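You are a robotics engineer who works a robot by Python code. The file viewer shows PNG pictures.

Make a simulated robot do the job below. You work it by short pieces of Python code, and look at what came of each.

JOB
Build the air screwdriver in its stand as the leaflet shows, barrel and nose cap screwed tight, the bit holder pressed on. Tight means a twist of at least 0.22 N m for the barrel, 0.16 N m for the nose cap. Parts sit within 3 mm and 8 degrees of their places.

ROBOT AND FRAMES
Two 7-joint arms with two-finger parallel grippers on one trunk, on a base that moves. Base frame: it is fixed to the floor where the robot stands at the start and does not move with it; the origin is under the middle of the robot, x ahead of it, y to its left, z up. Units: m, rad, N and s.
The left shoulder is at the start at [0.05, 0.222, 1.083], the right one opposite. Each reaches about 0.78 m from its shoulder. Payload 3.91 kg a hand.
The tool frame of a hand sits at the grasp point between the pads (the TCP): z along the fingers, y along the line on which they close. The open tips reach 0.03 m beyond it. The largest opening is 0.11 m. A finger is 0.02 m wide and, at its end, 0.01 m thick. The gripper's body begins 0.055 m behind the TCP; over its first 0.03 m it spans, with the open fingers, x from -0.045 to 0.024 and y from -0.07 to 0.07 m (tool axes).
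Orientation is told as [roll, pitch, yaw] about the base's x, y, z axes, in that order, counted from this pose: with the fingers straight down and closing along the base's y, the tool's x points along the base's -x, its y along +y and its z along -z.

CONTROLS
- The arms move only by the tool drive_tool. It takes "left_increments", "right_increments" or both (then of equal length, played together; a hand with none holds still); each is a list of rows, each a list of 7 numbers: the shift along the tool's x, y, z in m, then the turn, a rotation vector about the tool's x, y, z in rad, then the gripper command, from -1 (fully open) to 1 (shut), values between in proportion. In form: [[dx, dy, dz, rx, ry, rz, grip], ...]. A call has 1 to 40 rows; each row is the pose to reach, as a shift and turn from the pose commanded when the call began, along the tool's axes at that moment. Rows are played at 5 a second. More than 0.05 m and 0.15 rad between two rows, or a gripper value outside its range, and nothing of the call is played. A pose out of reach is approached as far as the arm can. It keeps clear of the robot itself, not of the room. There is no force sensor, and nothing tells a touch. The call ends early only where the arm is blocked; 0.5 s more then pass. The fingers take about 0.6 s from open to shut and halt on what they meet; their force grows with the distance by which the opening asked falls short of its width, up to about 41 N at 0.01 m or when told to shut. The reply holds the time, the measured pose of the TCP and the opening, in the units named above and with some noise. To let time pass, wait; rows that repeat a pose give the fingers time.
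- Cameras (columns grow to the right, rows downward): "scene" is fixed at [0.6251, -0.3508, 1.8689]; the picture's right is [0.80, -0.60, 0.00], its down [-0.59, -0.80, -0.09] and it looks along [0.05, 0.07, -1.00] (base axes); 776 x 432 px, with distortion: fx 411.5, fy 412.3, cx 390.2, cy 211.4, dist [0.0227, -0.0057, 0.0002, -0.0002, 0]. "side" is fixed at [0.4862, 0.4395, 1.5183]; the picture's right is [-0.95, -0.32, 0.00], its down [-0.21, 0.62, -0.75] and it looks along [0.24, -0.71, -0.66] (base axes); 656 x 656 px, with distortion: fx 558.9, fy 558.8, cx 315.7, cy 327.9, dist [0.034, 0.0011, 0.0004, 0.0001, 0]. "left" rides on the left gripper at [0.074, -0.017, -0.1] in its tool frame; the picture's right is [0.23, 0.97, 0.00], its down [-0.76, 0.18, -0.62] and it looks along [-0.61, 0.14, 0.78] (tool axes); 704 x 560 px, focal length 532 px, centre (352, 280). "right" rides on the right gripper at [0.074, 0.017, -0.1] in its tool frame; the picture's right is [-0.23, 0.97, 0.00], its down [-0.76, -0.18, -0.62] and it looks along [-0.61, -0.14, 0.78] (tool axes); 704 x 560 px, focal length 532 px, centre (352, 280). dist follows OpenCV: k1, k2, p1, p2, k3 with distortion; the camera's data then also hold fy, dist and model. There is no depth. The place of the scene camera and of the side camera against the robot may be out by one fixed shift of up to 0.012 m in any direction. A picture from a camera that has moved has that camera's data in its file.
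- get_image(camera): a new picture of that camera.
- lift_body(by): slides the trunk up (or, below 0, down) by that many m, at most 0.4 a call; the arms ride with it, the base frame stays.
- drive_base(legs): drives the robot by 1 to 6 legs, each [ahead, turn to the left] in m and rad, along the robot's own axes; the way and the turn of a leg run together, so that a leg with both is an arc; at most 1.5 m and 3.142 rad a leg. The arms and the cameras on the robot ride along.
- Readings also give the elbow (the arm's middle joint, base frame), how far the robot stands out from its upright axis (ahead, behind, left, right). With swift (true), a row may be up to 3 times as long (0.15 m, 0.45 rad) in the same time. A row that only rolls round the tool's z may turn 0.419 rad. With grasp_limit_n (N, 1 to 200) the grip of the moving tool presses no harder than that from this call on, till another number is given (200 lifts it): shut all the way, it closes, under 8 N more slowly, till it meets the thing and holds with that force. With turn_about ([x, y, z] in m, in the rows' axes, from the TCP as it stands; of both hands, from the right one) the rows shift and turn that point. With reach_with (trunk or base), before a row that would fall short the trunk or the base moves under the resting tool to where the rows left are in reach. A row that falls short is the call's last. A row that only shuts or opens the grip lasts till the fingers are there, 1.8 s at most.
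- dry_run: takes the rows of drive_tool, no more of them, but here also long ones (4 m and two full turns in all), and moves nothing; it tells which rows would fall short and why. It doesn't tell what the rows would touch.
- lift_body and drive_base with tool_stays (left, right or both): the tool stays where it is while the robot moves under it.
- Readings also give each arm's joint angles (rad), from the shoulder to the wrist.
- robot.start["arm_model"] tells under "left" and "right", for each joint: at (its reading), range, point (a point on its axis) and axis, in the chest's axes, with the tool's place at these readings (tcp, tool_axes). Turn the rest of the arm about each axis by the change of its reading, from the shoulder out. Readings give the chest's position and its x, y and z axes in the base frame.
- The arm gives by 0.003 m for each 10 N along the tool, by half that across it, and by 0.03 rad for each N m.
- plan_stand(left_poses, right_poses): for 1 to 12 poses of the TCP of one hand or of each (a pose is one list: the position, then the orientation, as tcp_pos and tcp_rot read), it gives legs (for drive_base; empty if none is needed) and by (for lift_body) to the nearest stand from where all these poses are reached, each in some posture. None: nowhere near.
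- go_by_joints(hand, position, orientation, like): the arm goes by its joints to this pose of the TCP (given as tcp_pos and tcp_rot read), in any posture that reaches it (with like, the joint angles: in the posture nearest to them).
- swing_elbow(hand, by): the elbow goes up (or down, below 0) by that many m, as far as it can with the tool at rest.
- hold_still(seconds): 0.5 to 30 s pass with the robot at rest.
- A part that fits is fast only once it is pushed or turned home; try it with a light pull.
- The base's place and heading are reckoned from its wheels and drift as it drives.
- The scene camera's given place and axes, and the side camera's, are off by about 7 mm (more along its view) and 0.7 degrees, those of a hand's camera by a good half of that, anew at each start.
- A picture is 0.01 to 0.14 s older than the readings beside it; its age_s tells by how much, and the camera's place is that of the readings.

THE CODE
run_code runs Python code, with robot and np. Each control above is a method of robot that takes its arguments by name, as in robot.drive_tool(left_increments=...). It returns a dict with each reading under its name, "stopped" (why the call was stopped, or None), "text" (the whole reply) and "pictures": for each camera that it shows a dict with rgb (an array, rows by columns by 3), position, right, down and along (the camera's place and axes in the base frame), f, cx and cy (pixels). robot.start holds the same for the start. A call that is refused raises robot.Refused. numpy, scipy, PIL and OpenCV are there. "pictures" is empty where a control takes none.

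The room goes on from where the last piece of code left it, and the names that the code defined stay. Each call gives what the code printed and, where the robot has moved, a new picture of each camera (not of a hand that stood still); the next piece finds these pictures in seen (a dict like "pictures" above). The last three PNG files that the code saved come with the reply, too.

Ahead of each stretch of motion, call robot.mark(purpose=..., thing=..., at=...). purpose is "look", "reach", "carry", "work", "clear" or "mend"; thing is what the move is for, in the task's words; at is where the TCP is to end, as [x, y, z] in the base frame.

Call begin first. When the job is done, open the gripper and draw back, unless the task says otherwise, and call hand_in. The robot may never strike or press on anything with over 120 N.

Request:
begin()

```text
The code runs in /workdir/runs/start0.
time: 0.0
left_tcp_pos: [0.4641, 0.0246, 1.0188]
left_tcp_rot: [0.001, 0.001, 0.002]
left_grip_width: 0.11
left_joint angles: [1.836, 0.25, -1.532, 1.382, -1.335, 1.719, -1.984]
left_elbow: [0.3335, 0.276, 1.1627]
right_tcp_pos: [0.3775, -0.2731, 1.0316]
right_tcp_rot: [0.001, 0.0, 0.0]
right_grip_width: 0.1099
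right_joint angles: [-0.368, 2.327, 0.517, 1.962, -0.908, 1.346, -2.491]
right_elbow: [0.1381, -0.4316, 1.2709]
trunk travel left (down, up): [-0.325, 0.157]
robot x, y, heading: [-0.0005, -0.0, -0.001]
stands out: [0.51, 0.293, 0.336, 0.507]
chest position: [0.0002, -0.0001, 1.0833]
chest axes: [[1.0, 0.0, 0.0], [0.0, 1.0, 0.0], [0.0, 0.0, 1.0]]
at 0 s; pictures: scene, right, left, side
```

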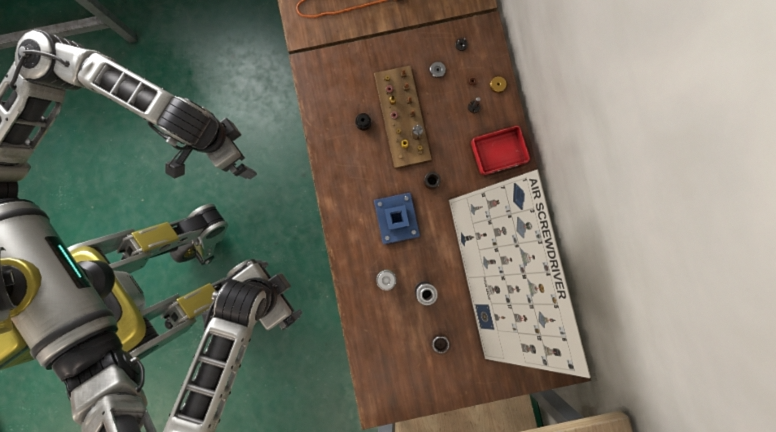

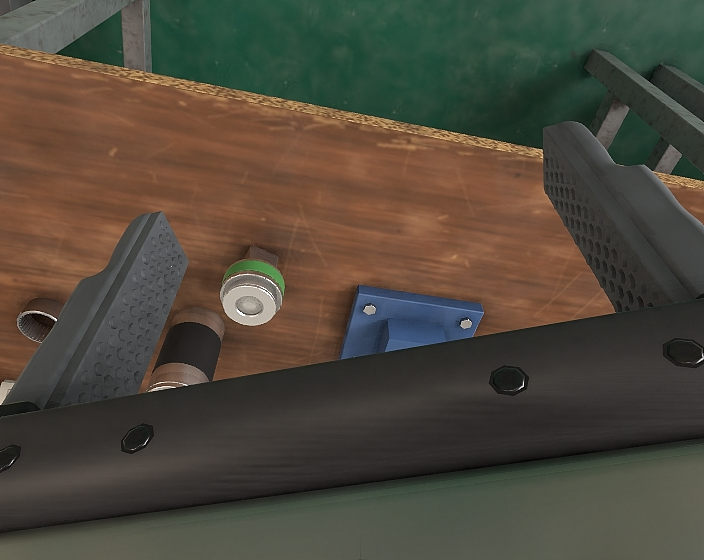

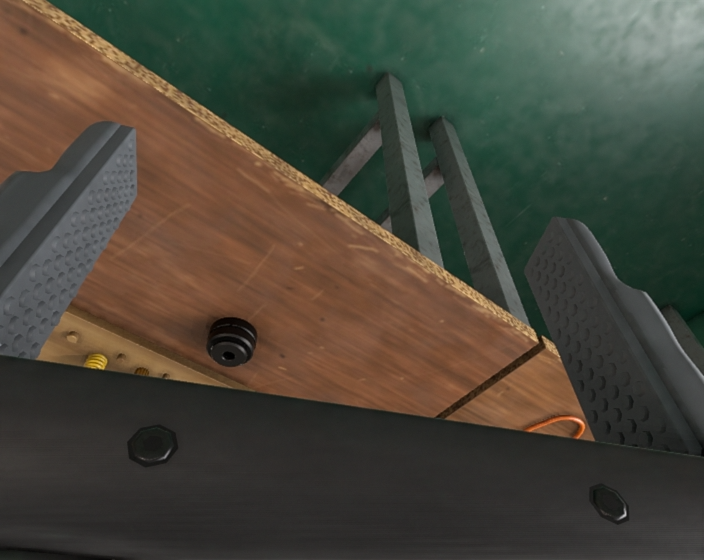

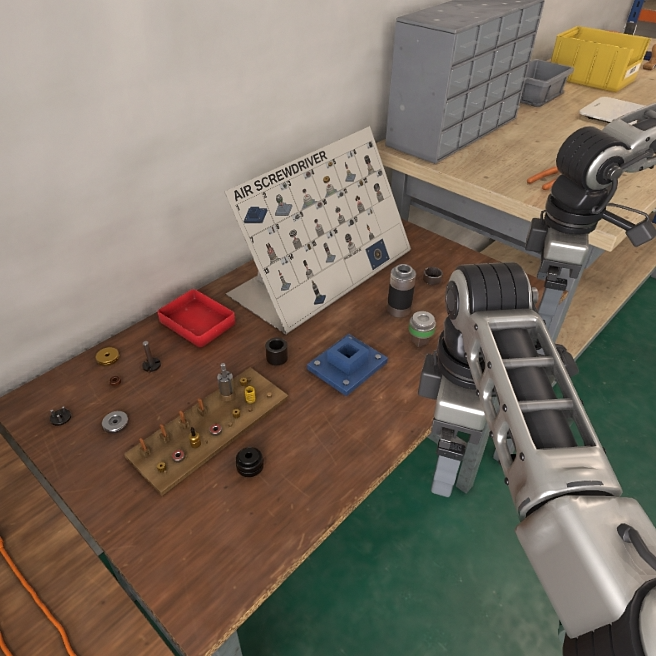

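```python
from PIL import Image
import cv2, os
print(robot.start.keys())
print(robot.start['text'] if 'text' in robot.start else '')
P=robot.start['pictures']
for k,v in P.items():
    print(k,{kk:(vv if kk!='rgb' else vv.shape) for kk,vv in v.items()})
print(robot.start['arm_model'])
def crop(img,x0,y0,x1,y1,s,name):
    im=Image.fromarray(img[y0:y1,x0:x1]).resize((int((x1-x0)*s),int((y1-y0)*s)),Image.LANCZOS); im.save(name)
crop(P['side']['rgb'],215,115,425,340,5,'a.png')
im=Image.fromarray(P['scene']['rgb'][160:390,440:600]).rotate(90,expand=True); im=im.resize((im.width*6,im.height*6),Image.LANCZOS); im.save('b.png')
crop(P['side']['rgb'],30,240,460,510,3,'c.png')
```

```text
dict_keys(['stopped', 'text', 'time', 'left_tcp_pos', 'left_tcp_rot', 'left_grip_width', 'left_joint angles', 'left_elbow', 'right_tcp_pos', 'right_tcp_rot', 'right_grip_width', 'right_joint angles', 'right_elbow', 'trunk travel left (down, up)', 'robot x, y, heading', 'stands out', 'chest position', 'chest axes', 'pictures', 'arm_model'])
time: 0.0
left_tcp_pos: [0.4641, 0.0246, 1.0188]
left_tcp_rot: [0.001, 0.001, 0.002]
left_grip_width: 0.11
left_joint angles: [1.836, 0.25, -1.532, 1.382, -1.335, 1.719, -1.984]
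left_elbow: [0.3335, 0.276, 1.1627]
right_tcp_pos: [0.3775, -0.2731, 1.0316]
right_tcp_rot: [0.001, 0.0, 0.0]
right_grip_width: 0.1099
right_joint angles: [-0.368, 2.327, 0.517, 1.962, -0.908, 1.346, -2.491]
right_elbow: [0.1381, -0.4316, 1.2709]
trunk travel left (down, up): [-0.325, 0.157]
robot x, y, heading: [-0.0005, -0.0, -0.001]
stands out: [0.51, 0.293, 0.336, 0.507]
chest position: [0.0002, -0.0001, 1.0833]
chest axes: [[1.0, 0.0, 0.0], [0.0, 1.0, 0.0], [0.0, 0.0, 1.0]]
scene {'position': array([ 0.6251, -0.3508,  1.8689]), 'right': array([ 0.8036, -0.5952,  0.    ]), 'down': array([-0.5927, -0.8003, -0.0903]), 'along': array([ 0.0538,  0.0726, -0.9959]), 'f': 411.5, 'cx': 390.2, 'cy': 211.4, 'fy': 412.3, 'dist': array([ 0.0227, -0.0057,  0.0002, -0.0002,  0.    ]), 'model': 'radial', 'age_s': 0.095, 'rgb': (432, 776, 3)}
right {'position': array([ 0.3037, -0.2558,  1.1315]), 'right': array([2.276e-01, 9.738e-01, 8.000e-04]), 'down': array([ 0.7611, -0.1783,  0.6235]), 'along': array([ 0.6074, -0.1413, -0.7817]), 'f': 531.7, 'cx': 352.0, 'cy': 280.0, 'age_s': 0.021, 'rgb': (560, 704, 3)}
left {'position': array([0.3926, 0.0057, 1.119 ]), 'right': array([-0.2277,  0.9738,  0.0012]), 'down': array([0.7632, 0.1777, 0.6212]), 'along': array([ 0.6047,  0.1424, -0.7837]), 'f': 531.7, 'cx': 352.0, 'cy': 280.0, 'age_s': 0.049, 'rgb': (560, 704, 3)}
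side {'position': array([0.4862, 0.4395, 1.5183]), 'right': array([-0.9477, -0.3191,  0.    ]), 'down': array([-0.2099,  0.6232, -0.7534]), 'along': array([ 0.2404, -0.714 , -0.6576]), 'f': 558.9, 'cx': 315.7, 'cy': 327.9, 'fy': 558.8, 'dist': array([0.034 , 0.0011, 0.0004, 0.0001, 0.    ]), 'model': 'radial', 'age_s': 0.06, 'rgb': (656, 656, 3)}
{'left': {'at': [1.83661, 0.24888, -1.53153, 1.3823, -1.335, 1.71967, -1.98426], 'range': [[-1.15192, 2.96706], [-0.40143, 2.56563], [-2.56563, 2.56563], [0.03491, 2.51327], [-2.86234, 2.86234], [-2.00713, 2.00713], [-3.00197, 3.00197]], 'point': [[0.05, 0.1578, 0.0], [0.05, 0.2222, 0.0], [0.1335, 0.2442, 0.0227], [0.3328, 0.2762, 0.0778], [0.3871, 0.2012, 0.0961], [0.4651, 0.024, 0.1252], [0.4651, 0.024, 0.0702]], 'axis': [[0.0, -1.0, 0.0], [-0.2628, 0.0, 0.9649], [-0.9351, -0.2463, -0.2547], [0.2719, -0.038, -0.9616], [-0.3984, 0.9051, -0.1484], [0.9153, 0.4029, 0.0], [0.0, 0.0002, 1.0]], 'slides': [False, False, False, False, False, False, False], 'tcp': [0.4651, 0.0239, -0.0648], 'tool_axes': [[-1.0, -0.0012, 0.0], [-0.0012, 1.0, -0.0002], [0.0, -0.0002, -1.0]]}, 'right': {'at': [-0.36844, 2.32652, 0.51732, 1.9621, -0.90757, 1.34582, -2.49041], 'range': [[-1.15192, 2.96706], [-0.40143, 2.56563], [-2.56563, 2.56563], [0.03491, 2.51327], [-2.86234, 2.86234], [-2.00713, 2.00713], [-3.00197, 3.00197]], 'point': [[0.05, -0.1578, 0.0], [0.05, -0.2222, 0.0], [0.0721, -0.2872, 0.0571], [0.1423, -0.432, 0.1909], [0.2255, -0.3884, 0.1823], [0.3773, -0.2727, 0.1386], [0.3773, -0.2727, 0.0836]], 'axis': [[0.0, -1.0, 0.0], [-0.9329, 0.0, 0.3601], [0.247, -0.7278, 0.6398], [-0.2336, 0.5961, 0.7682], [0.7751, 0.5911, -0.223], [-0.6064, 0.7952, 0.0], [0.0001, 0.0, -1.0]], 'slides': [False, False, False, False, False, False, False], 'tcp': [0.3773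, -0.2727, -0.0514], 'tool_axes': [[-1.0, -0.0003, -0.0001], [-0.0003, 1.0, 0.0], [0.0001, 0.0, -1.0]]}}
at 0 s; pictures: a.png, b.png, c.png
```

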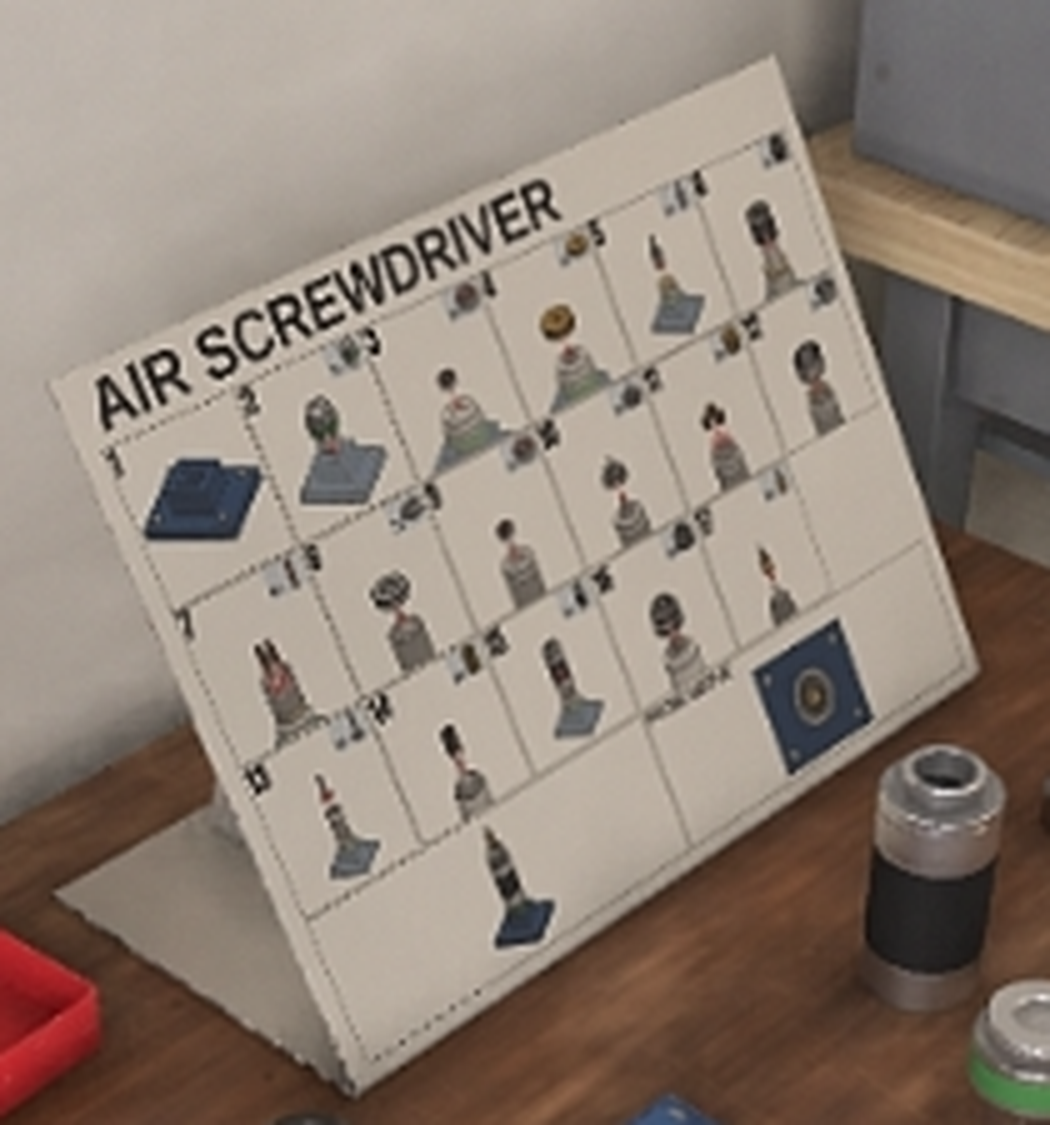

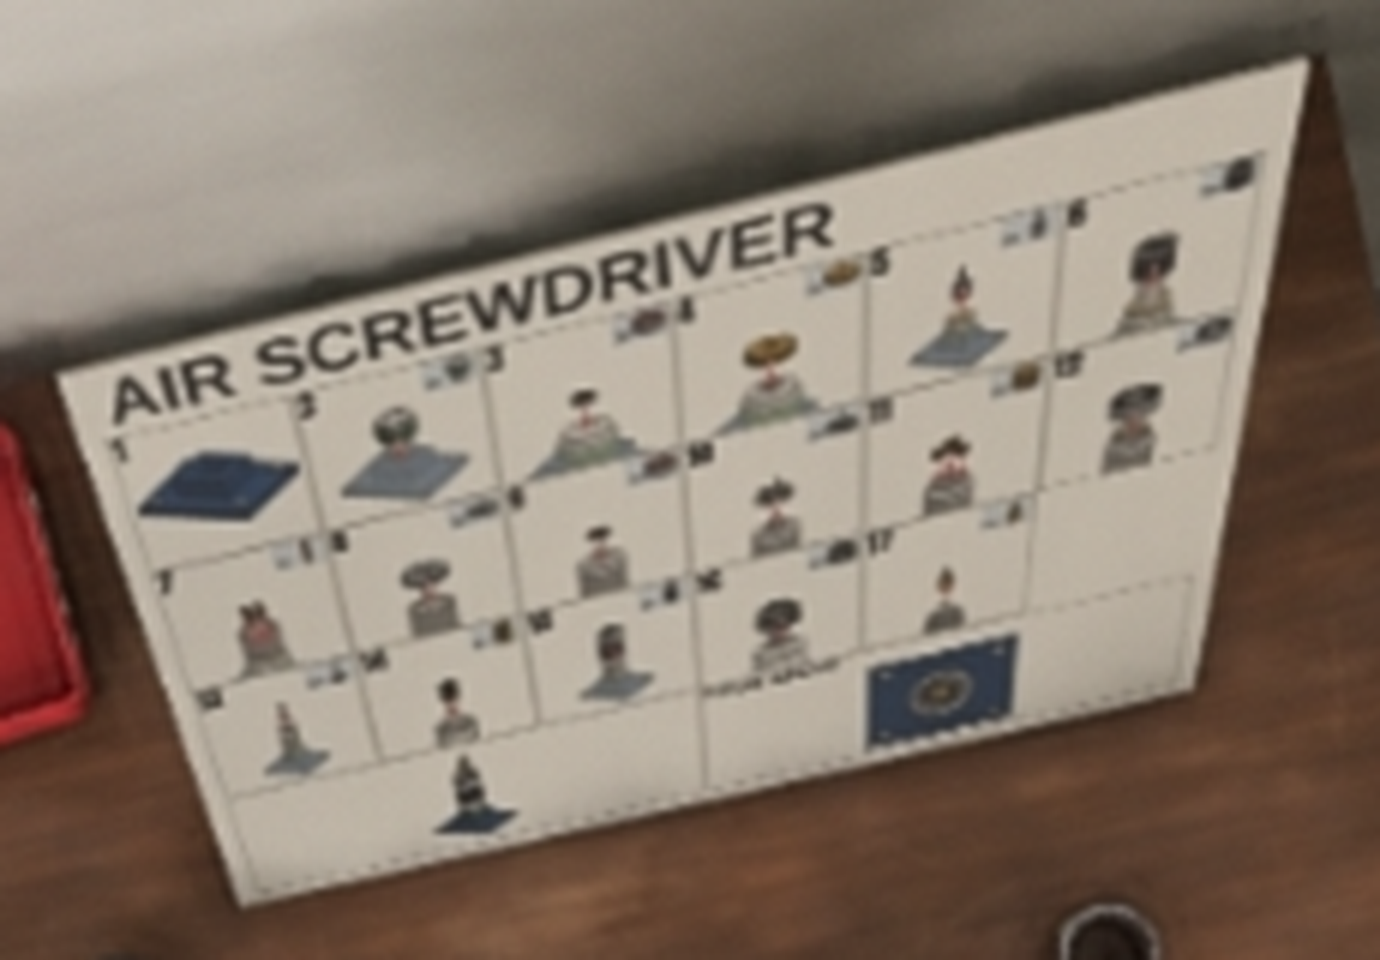

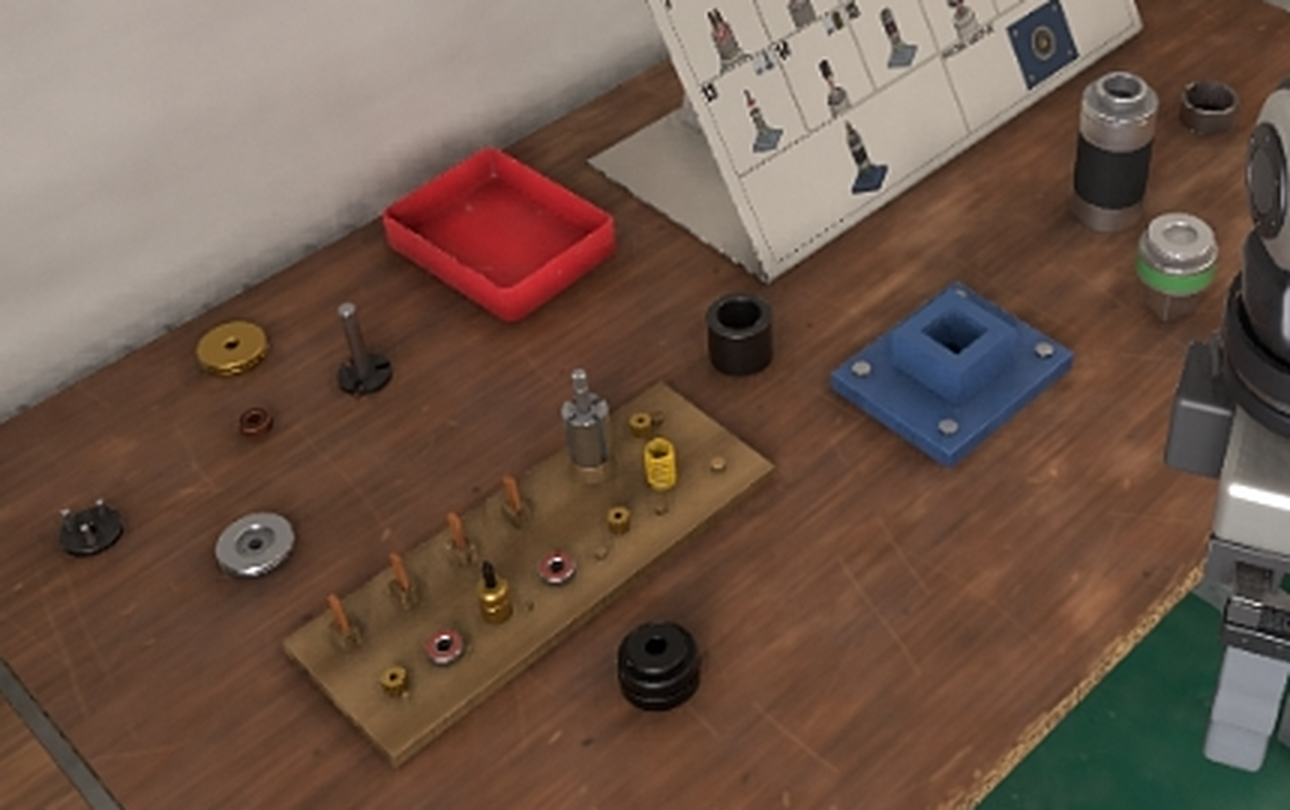

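```python
from scipy.spatial.transform import Rotation as Rot
import time
def camR(c): 
    M=np.array([c['right'],c['down'],c['along']],float)
    u,s,vt=np.linalg.svd(M); return u@vt
def Kof(c): return np.array([[c['f'],0,c['cx']],[0,c.get('fy',c['f']),c['cy']],[0,0,1]],float)
def distof(c): return np.array(c.get('dist',np.zeros(5)),float)
def ray(c,uv):
    p=cv2.undistortPoints(np.array(uv,float).reshape(-1,1,2),Kof(c),distof(c)).reshape(-1,2)
    d=np.c_[p,np.ones(len(p))]@camR(c); d/=np.linalg.norm(d,axis=1)[:,None]
    return d[0] if np.ndim(uv)==1 else d
def proj(c,X):
    X=np.array(X,float); Xc=(X.reshape(-1,3)-c['position'])@camR(c).T
    p,_=cv2.projectPoints(Xc,np.zeros(3),np.zeros(3),Kof(c),distof(c)); p=p.reshape(-1,2)
    return p[0] if X.ndim==1 else p
def onz(c,uv,z):
    d=ray(c,uv); t=(z-c['position'][2])/d[...,2]
    return c['position']+d*np.asarray(t)[...,None]
def tri(obs):
    A=np.zeros((3,3));b=np.zeros(3)
    for c,uv in obs:
        d=ray(c,uv);M=np.eye(3)-np.outer(d,d);A+=M;b+=M@c['position']
    X=np.linalg.solve(A,b)
    return X,[np.round(proj(c,X)-uv,1) for c,uv in obs]
def getim(cam):
    r=robot.get_image(camera=cam); return r['pictures'][cam]
def avg(cam,n=8):
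    ims=[getim(cam) for i in range(n)]
    c=dict(ims[-1]); c['rgb']=np.clip(np.mean([i['rgb'].astype(float) for i in ims],0)+.5,0,255).astype(np.uint8)
    for k in ['position','right','down','along']: c[k]=np.mean([i[k] for i in ims],0)
    return c
r=robot.get_image(camera='scene'); print(r['text'], r.keys())
S0=avg('scene',16); D0=avg('side',16); L0=avg('left',8); R0=avg('right',8)
print(robot.get_image(camera='scene')['text'])
from PIL import ImageDraw
def gcrop(img,x0,y0,x1,y1,s,name=None,step=10,gamma=1.0,pts=None):
    H,W=img.shape[:2]
    x0=int(max(0,x0));y0=int(max(0,y0));x1=int(min(W,x1));y1=int(min(H,y1))
    a=img[y0:y1,x0:x1]
    if gamma!=1: a=(255*(a/255.)**gamma).astype(np.uint8)
    im=Image.fromarray(a).resize((int((x1-x0)*s),int((y1-y0)*s)),Image.BICUBIC)
    d=ImageDraw.Draw(im)
    if step:
        for x in range((x0//step+1)*step,x1,step):
            X=(x-x0+.5)*s; d.line([X,0,X,6],fill=(255,255,0)); d.text((X-8,7),str(x),fill=(255,255,0))
        for y in range((y0//step+1)*step,y1,step):
            Y=(y-y0+.5)*s; d.line([0,Y,6,Y],fill=(255,255,0)); d.text((8,Y-5),str(y),fill=(255,255,0))
    if pts is not None:
        for p in pts:
            X=(p[0]-x0+.5)*s;Y=(p[1]-y0+.5)*s; d.ellipse([X-1,Y-1,X+1,Y+1],fill=(0,255,255))
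    if name: im.save(name)
    return im
gcrop(S0['rgb'],345,25,535,200,7,'a.png',gamma=.8)
gcrop(S0['rgb'],345,165,535,365,6,'b.png',gamma=.8)
gcrop(D0['rgb'],40,320,300,500,5,'c.png',gamma=.8)
```

```text
taken dict_keys(['stopped', 'text', 'taken', 'pictures'])
taken
at 0 s; pictures: a.png, b.png, c.png
```

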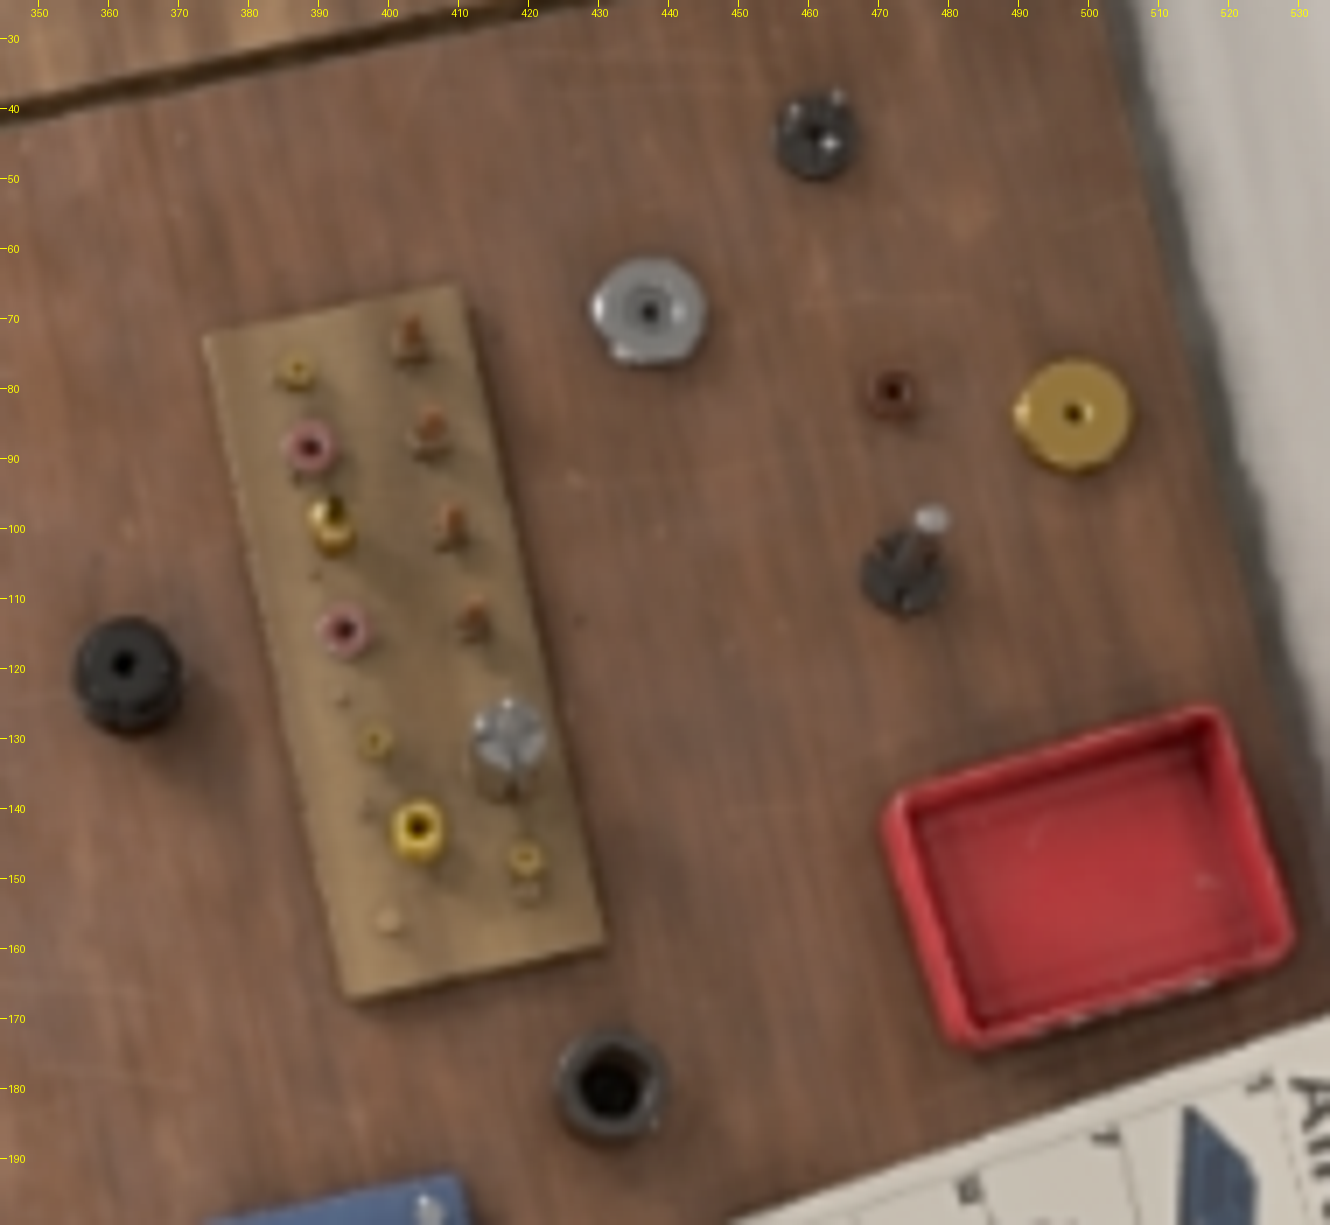

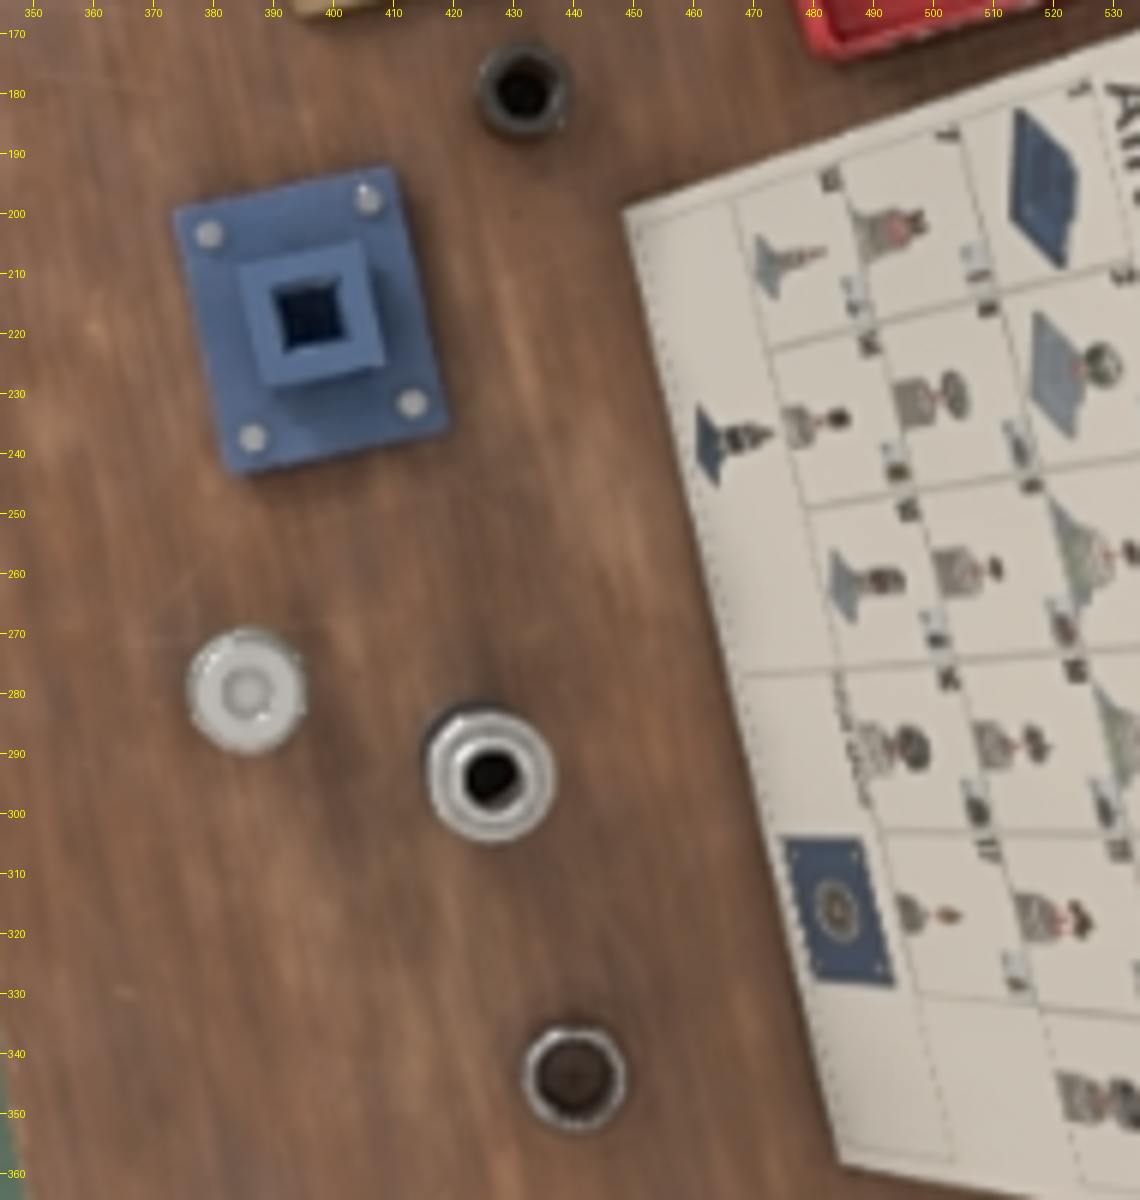

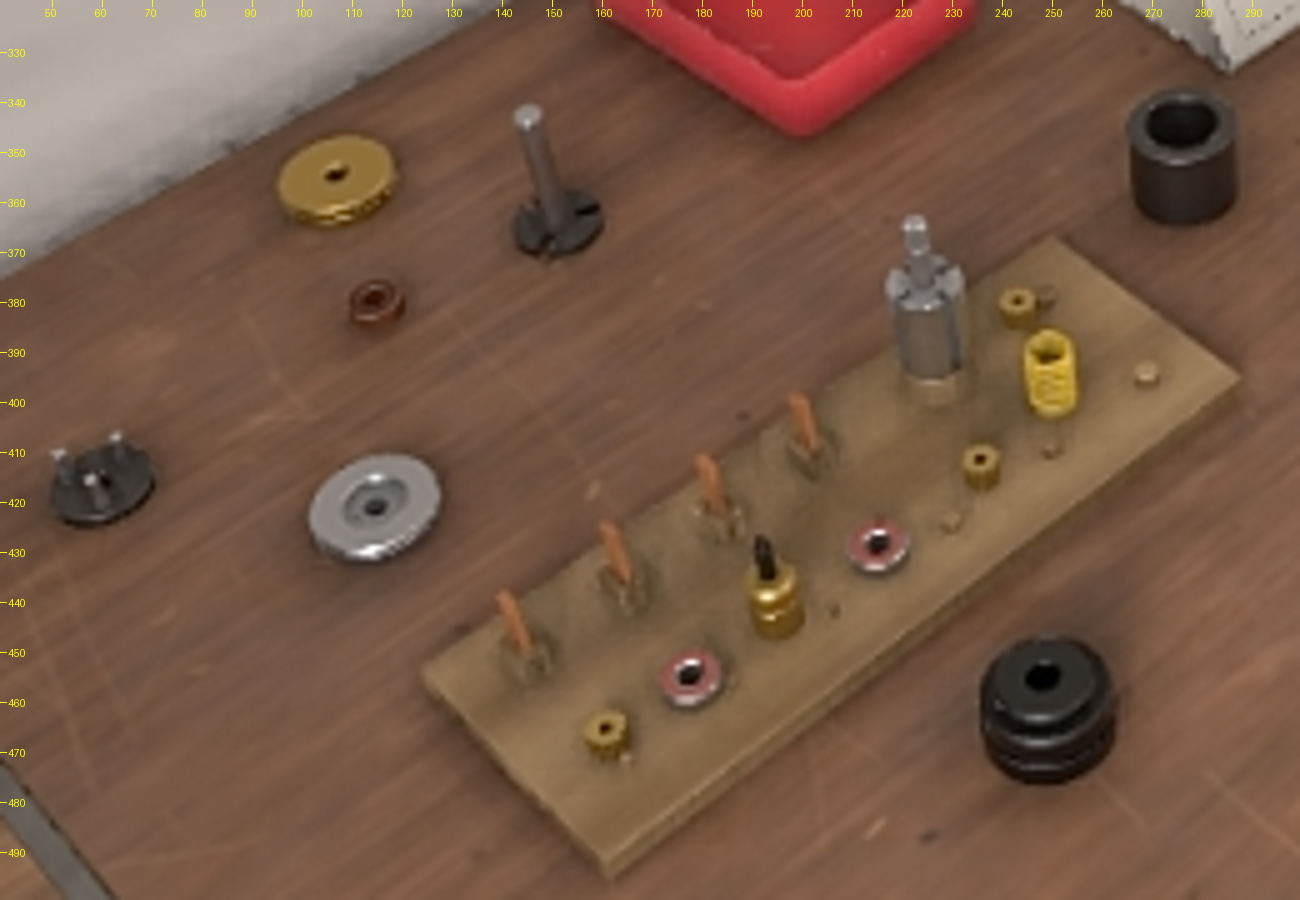

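```python
gcrop(D0['rgb'],260,245,460,405,6,'a.png',gamma=.8)
gcrop(R0['rgb'],0,220,500,410,2.6,'b.png',gamma=.8,step=20)
gcrop(D0['rgb'],215,115,425,340,5,'c.png',gamma=1)
corr={
'brassplate':((497.7,83.5),(106.7,354.5)),
'steelplate':((437,69),(114.7,420.8)),
'bush':((471.8,80.5),(114.5,379)),
'spindletop':((477.4,98.6),(145,343)),
'carrier':((460.7,43.5),(59.8,415.5)),
'cyl':((431.5,179.5),(275.7,344.8)),
'nose':((362,119.3),(248,455)),
'gear1':((387,77.3),(160.5,465.2)),
'brg1':((388.8,88.3),(177.4,454.5)),
'brg2':((393.6,114.4),(215,428)),
'gear2':((398,130.2),(235.4,411.3)),
'gear3':((419.5,147),(242.8,379.5)),
'spring':((404.2,142.5),(249.2,389)),
'b_c1':((373.7,72.5),(161,491.5)),
'b_c2':((409.5,65.3),(124.3,453.3)),
'b_c3':((430.7,159),(250.5,366.3)),
'b_c4':((394,167),(287.3,395)),
}
for k,(a,b) in corr.items():
    X,e=tri([(S0,a),(D0,b)]); print(k,X.round(4),e)
```

```text
brassplate [ 1.1212 -0.1674  0.7749] [array([-1.7,  2.7]), array([-4.3, -1.2])]
steelplate [ 1.0149 -0.0346  0.7713] [array([-1.5,  2.5]), array([-4.4, -1. ])]
bush [ 1.071  -0.1179  0.7728] [array([-1.6,  2.5]), array([-4.2, -1.1])]
spindletop [ 1.0319 -0.176   0.8234] [array([-1.8,  2.7]), array([-4.4, -1.2])]
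carrier [ 1.1113 -0.0159  0.7706] [array([-1.4,  2.6]), array([-4.6, -1.1])]
cyl [ 0.8131 -0.2716  0.7983] [array([-1.8,  2.1]), array([-3.7, -0.7])]
nose [ 0.7636 -0.0298  0.7891] [array([-1.5,  2. ]), array([-4.2, -0.8])]
gear1 [0.8884 0.0256 0.7812] [array([-1.4,  2.2]), array([-4.4, -0.9])]
brg1 [ 0.8743 -0.0014  0.7797] [array([-1.4,  2.2]), array([-4.3, -0.9])]
brg2 [ 0.8411 -0.0676  0.7807] [array([-1.5,  2.2]), array([-4.2, -0.9])]
gear2 [ 0.824  -0.11    0.7823] [array([-1.7,  2.3]), array([-4.3, -0.9])]
gear3 [ 0.8425 -0.1815  0.7836] [array([-1.8,  2.3]), array([-4.2, -0.9])]
spring [ 0.8142 -0.1502  0.8001] [array([-1.7,  2.2]), array([-4.1, -0.8])]
b_c1 [0.869  0.0616 0.7714] [array([-1.5,  2.3]), array([-4.9, -0.9])]
b_c2 [0.9604 0.0188 0.7724] [array([-1.4,  2.3]), array([-4.4, -0.9])]
b_c3 [ 0.8479 -0.2246  0.7749] [array([-2. ,  2.5]), array([-4.5, -1. ])]
b_c4 [ 0.7569 -0.1821  0.7713] [array([-1.8,  2.1]), array([-4.1, -0.8])]
at 0 s; pictures: a.png, b.png, c.png
```

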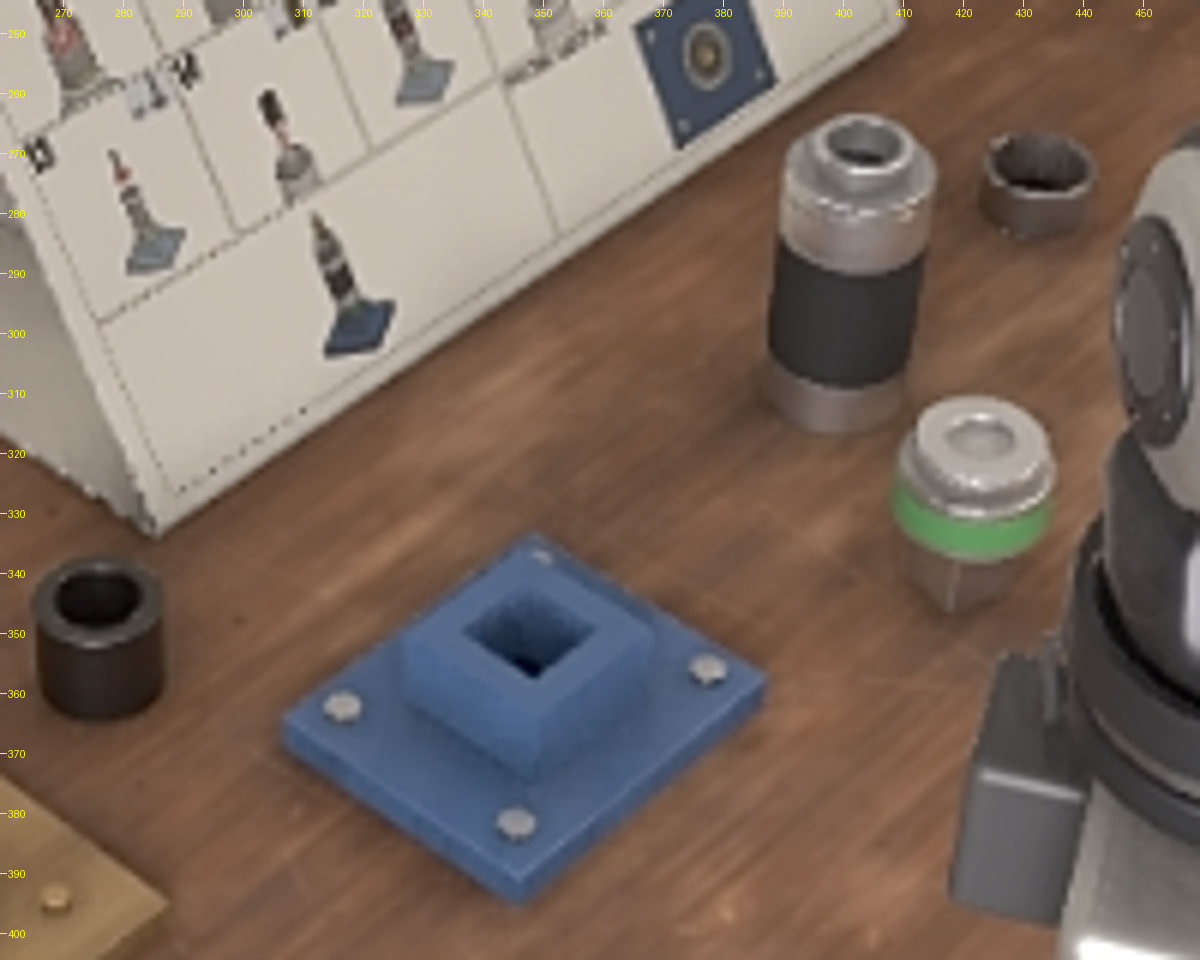

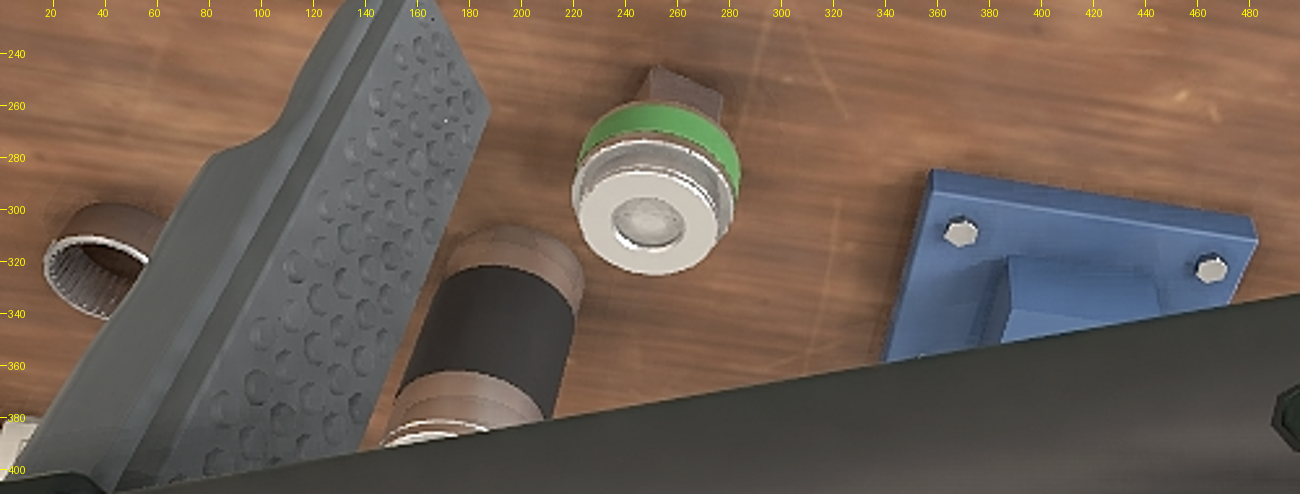

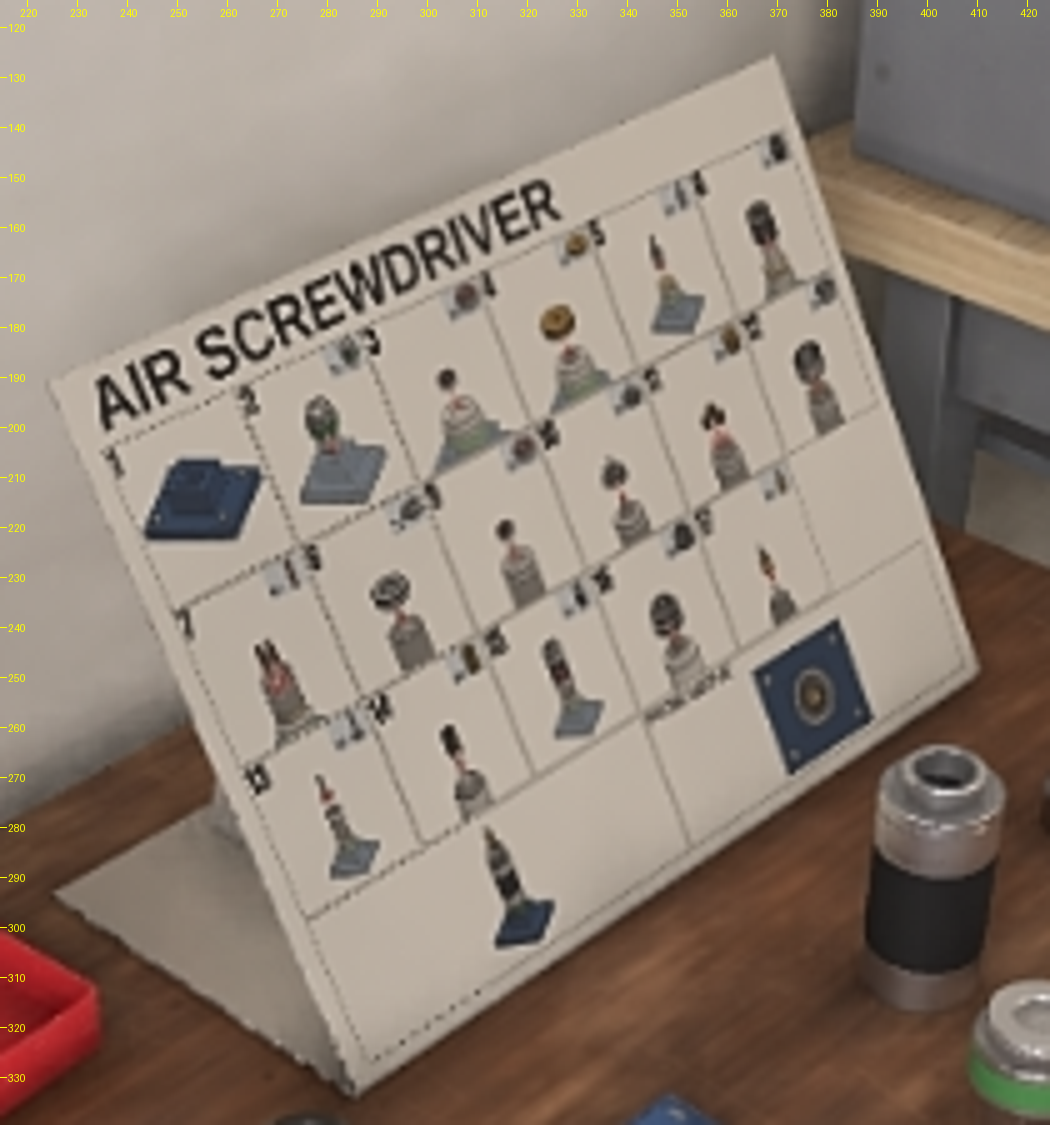

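```python
corr.update({
'bolt_a':((379.3,203.5),(345.5,381.5)),
'bolt_b':((405.8,197.8),(316.5,362)),
'bolt_c':((413.2,231.7),(349.8,337)),
'bolt_d':((386.7,237.4),(377.3,355.8)),
'inlet':((385.5,280),(422.7,317.4)),
'barrel':((426.4,294.2),(403.3,268.3)),
'ring':((440.2,344.2),(432.6,272.3)),
'leaf_bl':((448.3,199.3),(286,333.5)),
'leaf_br':((484.5,358),(410.3,248.5)),
'leaf_tl':((537.7,169.7),(224.2,191)),
'leaf_tr':((590.3,378.3),(369,125.5)),
})
for k,(a,b) in corr.items():
    X,e=tri([(S0,a),(D0,b)]); print(k,X.round(4),e)
for uv in [(290,55),(320,210),(361,429),(498,11),(590,380),(538,170)]:
    print(uv,onz(S0,uv,0.762).round(3))
for uv in [(0,46),(300,102),(540,150)]:
    print(uv,onz(R0,uv,0.762).round(3))
for uv in [(45,0),(320,186),(540,340)]:
    print(uv,onz(L0,uv,0.762).round(3))
for n,uv in [('bolt_a',(465.3,323.5)),('bolt_d',(369,309)),('inlet',(248.5,305))]:
    print(n,tri([(S0,corr[n][0]),(D0,corr[n][1]),(R0,uv)]))
gcrop(L0['rgb'],30,280,300,400,4,'a.png',gamma=.8)
gcrop(S0['rgb'],0,0,388,432,3,'b.png',gamma=.8,step=20)
```

```text
brassplate [ 1.1212 -0.1674  0.7749] [array([-1.7,  2.7]), array([-4.3, -1.2])]
steelplate [ 1.0149 -0.0346  0.7713] [array([-1.5,  2.5]), array([-4.4, -1. ])]
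bush [ 1.071  -0.1179  0.7728] [array([-1.6,  2.5]), array([-4.2, -1.1])]
spindletop [ 1.0319 -0.176   0.8234] [array([-1.8,  2.7]), array([-4.4, -1.2])]
carrier [ 1.1113 -0.0159  0.7706] [array([-1.4,  2.6]), array([-4.6, -1.1])]
cyl [ 0.8131 -0.2716  0.7983] [array([-1.8,  2.1]), array([-3.7, -0.7])]
nose [ 0.7636 -0.0298  0.7891] [array([-1.5,  2. ]), array([-4.2, -0.8])]
gear1 [0.8884 0.0256 0.7812] [array([-1.4,  2.2]), array([-4.4, -0.9])]
brg1 [ 0.8743 -0.0014  0.7797] [array([-1.4,  2.2]), array([-4.3, -0.9])]
brg2 [ 0.8411 -0.0676  0.7807] [array([-1.5,  2.2]), array([-4.2, -0.9])]
gear2 [ 0.824  -0.11    0.7823] [array([-1.7,  2.3]), array([-4.3, -0.9])]
gear3 [ 0.8425 -0.1815  0.7836] [array([-1.8,  2.3]), array([-4.2, -0.9])]
spring [ 0.8142 -0.1502  0.8001] [array([-1.7,  2.2]), array([-4.1, -0.8])]
b_c1 [0.869  0.0616 0.7714] [array([-1.5,  2.3]), array([-4.9, -0.9])]
b_c2 [0.9604 0.0188 0.7724] [array([-1.4,  2.3]), array([-4.4, -0.9])]
b_c3 [ 0.8479 -0.2246  0.7749] [array([-2. ,  2.5]), array([-4.5, -1. ])]
b_c4 [ 0.7569 -0.1821  0.7713] [array([-1.8,  2.1]), array([-4.1, -0.8])]
bolt_a [ 0.6656 -0.2387  0.7799] [array([-2. ,  2.1]), array([-4.2, -0.6])]
bolt_b [ 0.7312 -0.2687  0.781 ] [array([-1.9,  2.2]), array([-4.1, -0.7])]
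bolt_c [ 0.6916 -0.3525  0.784 ] [array([-2.3,  2.5]), array([-4.5, -0.7])]
bolt_d [ 0.6276 -0.3225  0.7794] [array([-2.1,  2.2]), array([-4.2, -0.5])]
inlet [ 0.5618 -0.4073  0.8245] [array([-2.2,  2.2]), array([-4. , -0.3])]
barrel [ 0.6225 -0.49    0.8711] [array([-2.4,  2.5]), array([-4.1, -0.4])]
ring [ 0.5749 -0.6244  0.7812] [array([-2.4,  2.4]), array([-3.9, -0.2])]
leaf_bl [ 0.821  -0.3394  0.768 ] [array([-2.1,  2.5]), array([-4.3, -0.9])]
leaf_br [ 0.645  -0.723   0.7697] [array([-2.5,  2.7]), array([-3.9, -0.3])]
leaf_tl [ 0.9574 -0.4036  1.0295] [array([-2.7,  3.4]), array([-4.5, -1.5])]
leaf_tr [ 0.7817 -0.7877  1.0298] [array([-3.1,  3.3]), array([-3.9, -0.6])]
(290, 55) [0.72  0.247 0.762]
(320, 210) [ 0.535 -0.154  0.762]
(361, 429) [ 0.292 -0.675  0.762]
(498, 11) [1.264 0.003 0.762]
(590, 380) [ 0.84  -0.928  0.762]
(538, 170) [ 1.075 -0.419  0.762]
(0, 46) [ 0.346 -0.503  0.762]
(300, 102) [ 0.427 -0.322  0.762]
(540, 150) [ 0.502 -0.158  0.762]
(45, 0) [ 0.5   -0.159  0.762]
(320, 186) [0.586 0.027 0.762]
(540, 340) [0.698 0.259 0.762]
bolt_a (array([ 0.66360491, -0.23614913,  0.77415241]), [array([-3.,  2.]), array([-3.6,  2.8]), array([-5.1,  7.6])])
bolt_d (array([ 0.62578004, -0.32013188,  0.77340419]), [array([-3.2,  1.9]), array([-3.8,  2.8]), array([-5.6,  7.5])])
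inlet (array([ 0.56025717, -0.40552326,  0.81774173]), [array([-3. ,  1.7]), array([-3.8,  3.1]), array([-6.9,  8.1])])
at 0 s; pictures: a.png, b.png
```

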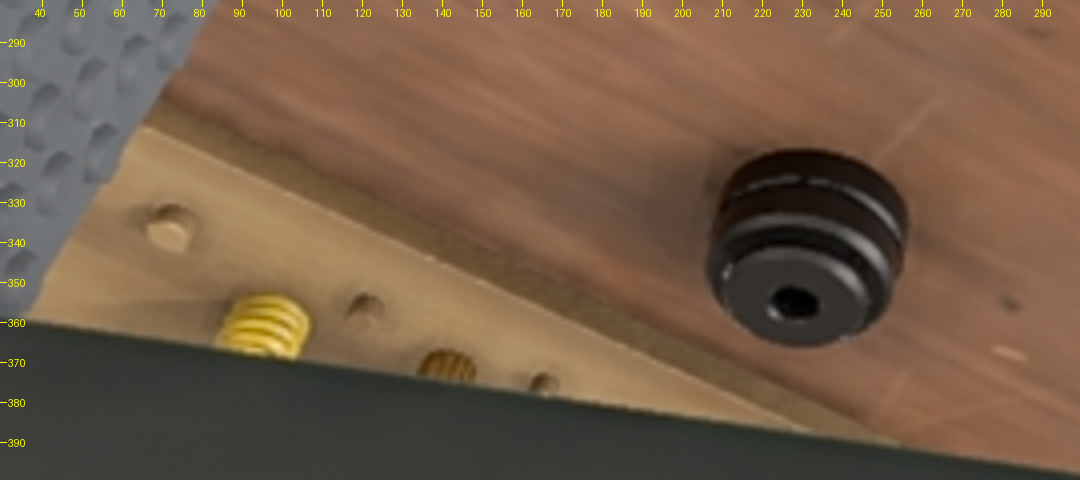

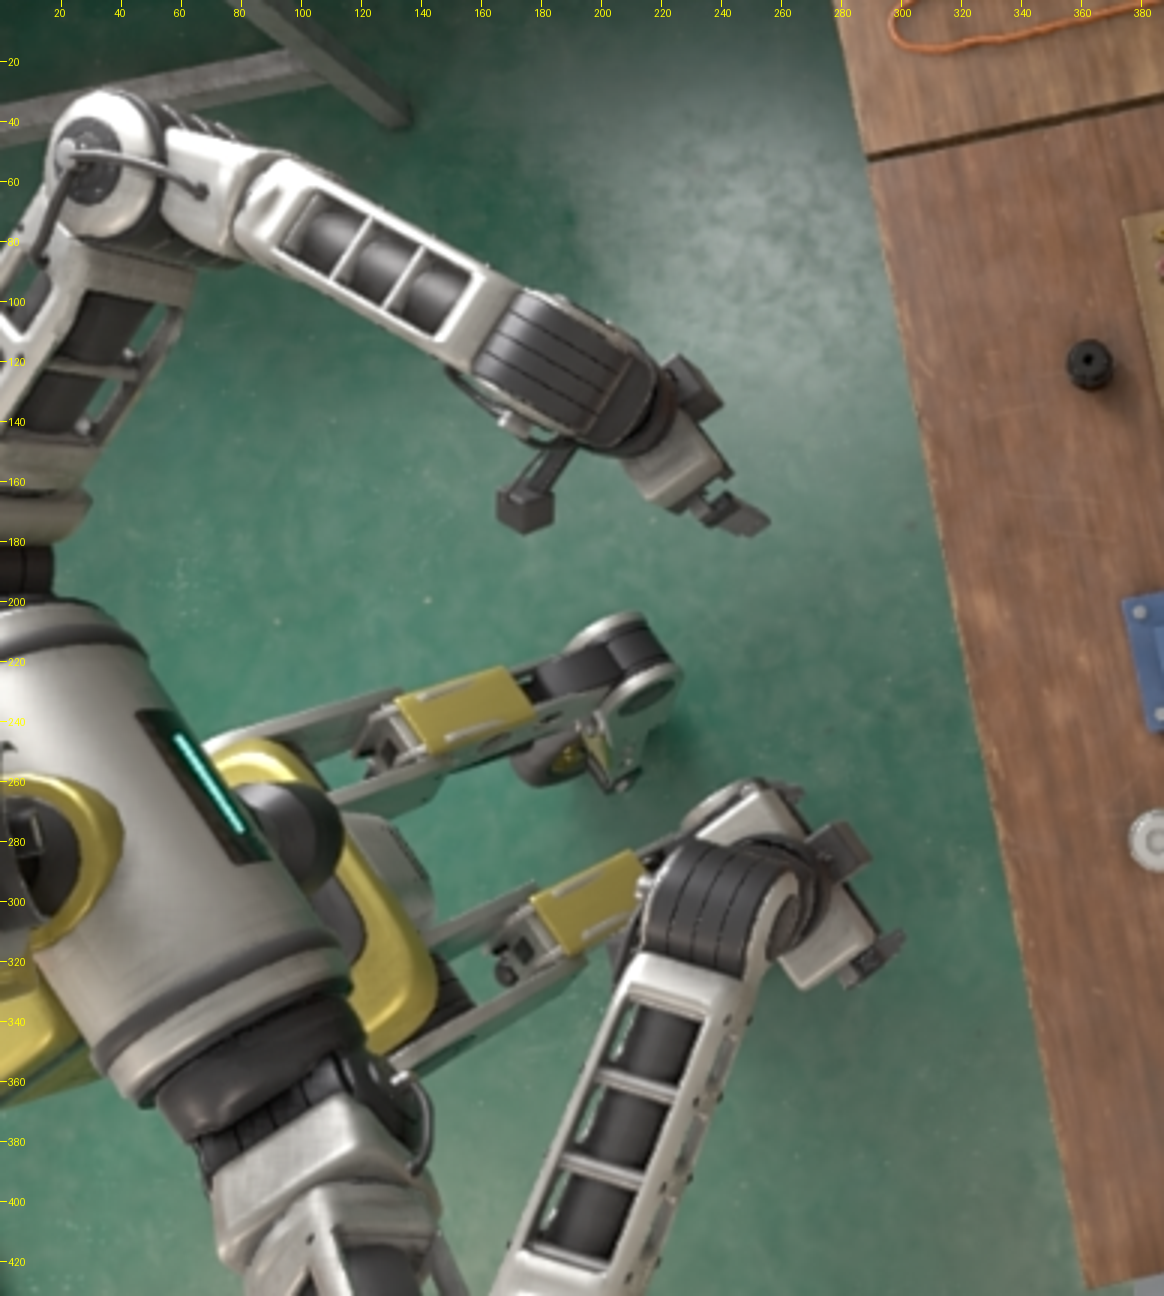

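```python
gcrop(S0['rgb'],0,180,260,400,5,'a.png',gamma=.7)
yawT=-0.4346
nT=np.array([np.cos(yawT),np.sin(yawT),0]); tT=np.array([-np.sin(yawT),np.cos(yawT),0])
PT={k:tri([(S0,a),(D0,b)])[0] for k,(a,b) in corr.items()}
PT['stand']=np.mean([PT['bolt_'+c] for c in 'abcd'],0)
for k,p in PT.items(): print(k,round(p@nT,3),round(p@tT,3),round(p[2],3))
for pitch in [0,-0.3,-0.5,-0.7]:
    r=robot.plan_stand(left_poses=[[*PT['brassplate'][:2],0.79,0,pitch,yawT],[*PT['carrier'][:2],0.79,0,pitch,yawT],[*PT['stand'][:2],0.86,0,pitch,yawT]])
    print(pitch,r['text'])
```

```text
brassplate 1.087 0.32 0.775
steelplate 0.935 0.396 0.771
bush 1.021 0.344 0.773
spindletop 1.01 0.275 0.823
carrier 1.015 0.454 0.771
cyl 0.852 0.096 0.798
nose 0.705 0.294 0.789
gear1 0.795 0.397 0.781
brg1 0.794 0.367 0.78
brg2 0.791 0.293 0.781
gear2 0.794 0.247 0.782
gear3 0.841 0.19 0.784
spring 0.802 0.207 0.8
b_c1 0.762 0.422 0.771
b_c2 0.863 0.421 0.772
b_c3 0.864 0.153 0.775
b_c4 0.763 0.154 0.771
bolt_a 0.704 0.064 0.78
bolt_b 0.776 0.064 0.781
bolt_c 0.776 -0.029 0.784
bolt_d 0.705 -0.028 0.779
inlet 0.681 -0.133 0.824
barrel 0.771 -0.182 0.871
ring 0.784 -0.324 0.781
leaf_bl 0.888 0.038 0.768
leaf_br 0.889 -0.384 0.77
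leaf_tl 1.038 0.037 1.029
leaf_tr 1.041 -0.385 1.03
stand 0.74 0.018 0.781
0 legs: [[0.375, 0.0], [0.0, -1.571]]
by: -0.2
-0.3 legs: [[0.0, -0.166], [0.4562, 0.0], [0.0, -0.358]]
by: -0.2
-0.5 legs: [[0.0, -0.197], [0.3824, 0.0], [0.0, -0.85]]
by: -0.2
-0.7 legs: [[0.0, -0.166], [0.4562, 0.0], [0.0, -0.358]]
by: -0.2
at 0 s; pictures: scene, side, a.png
```

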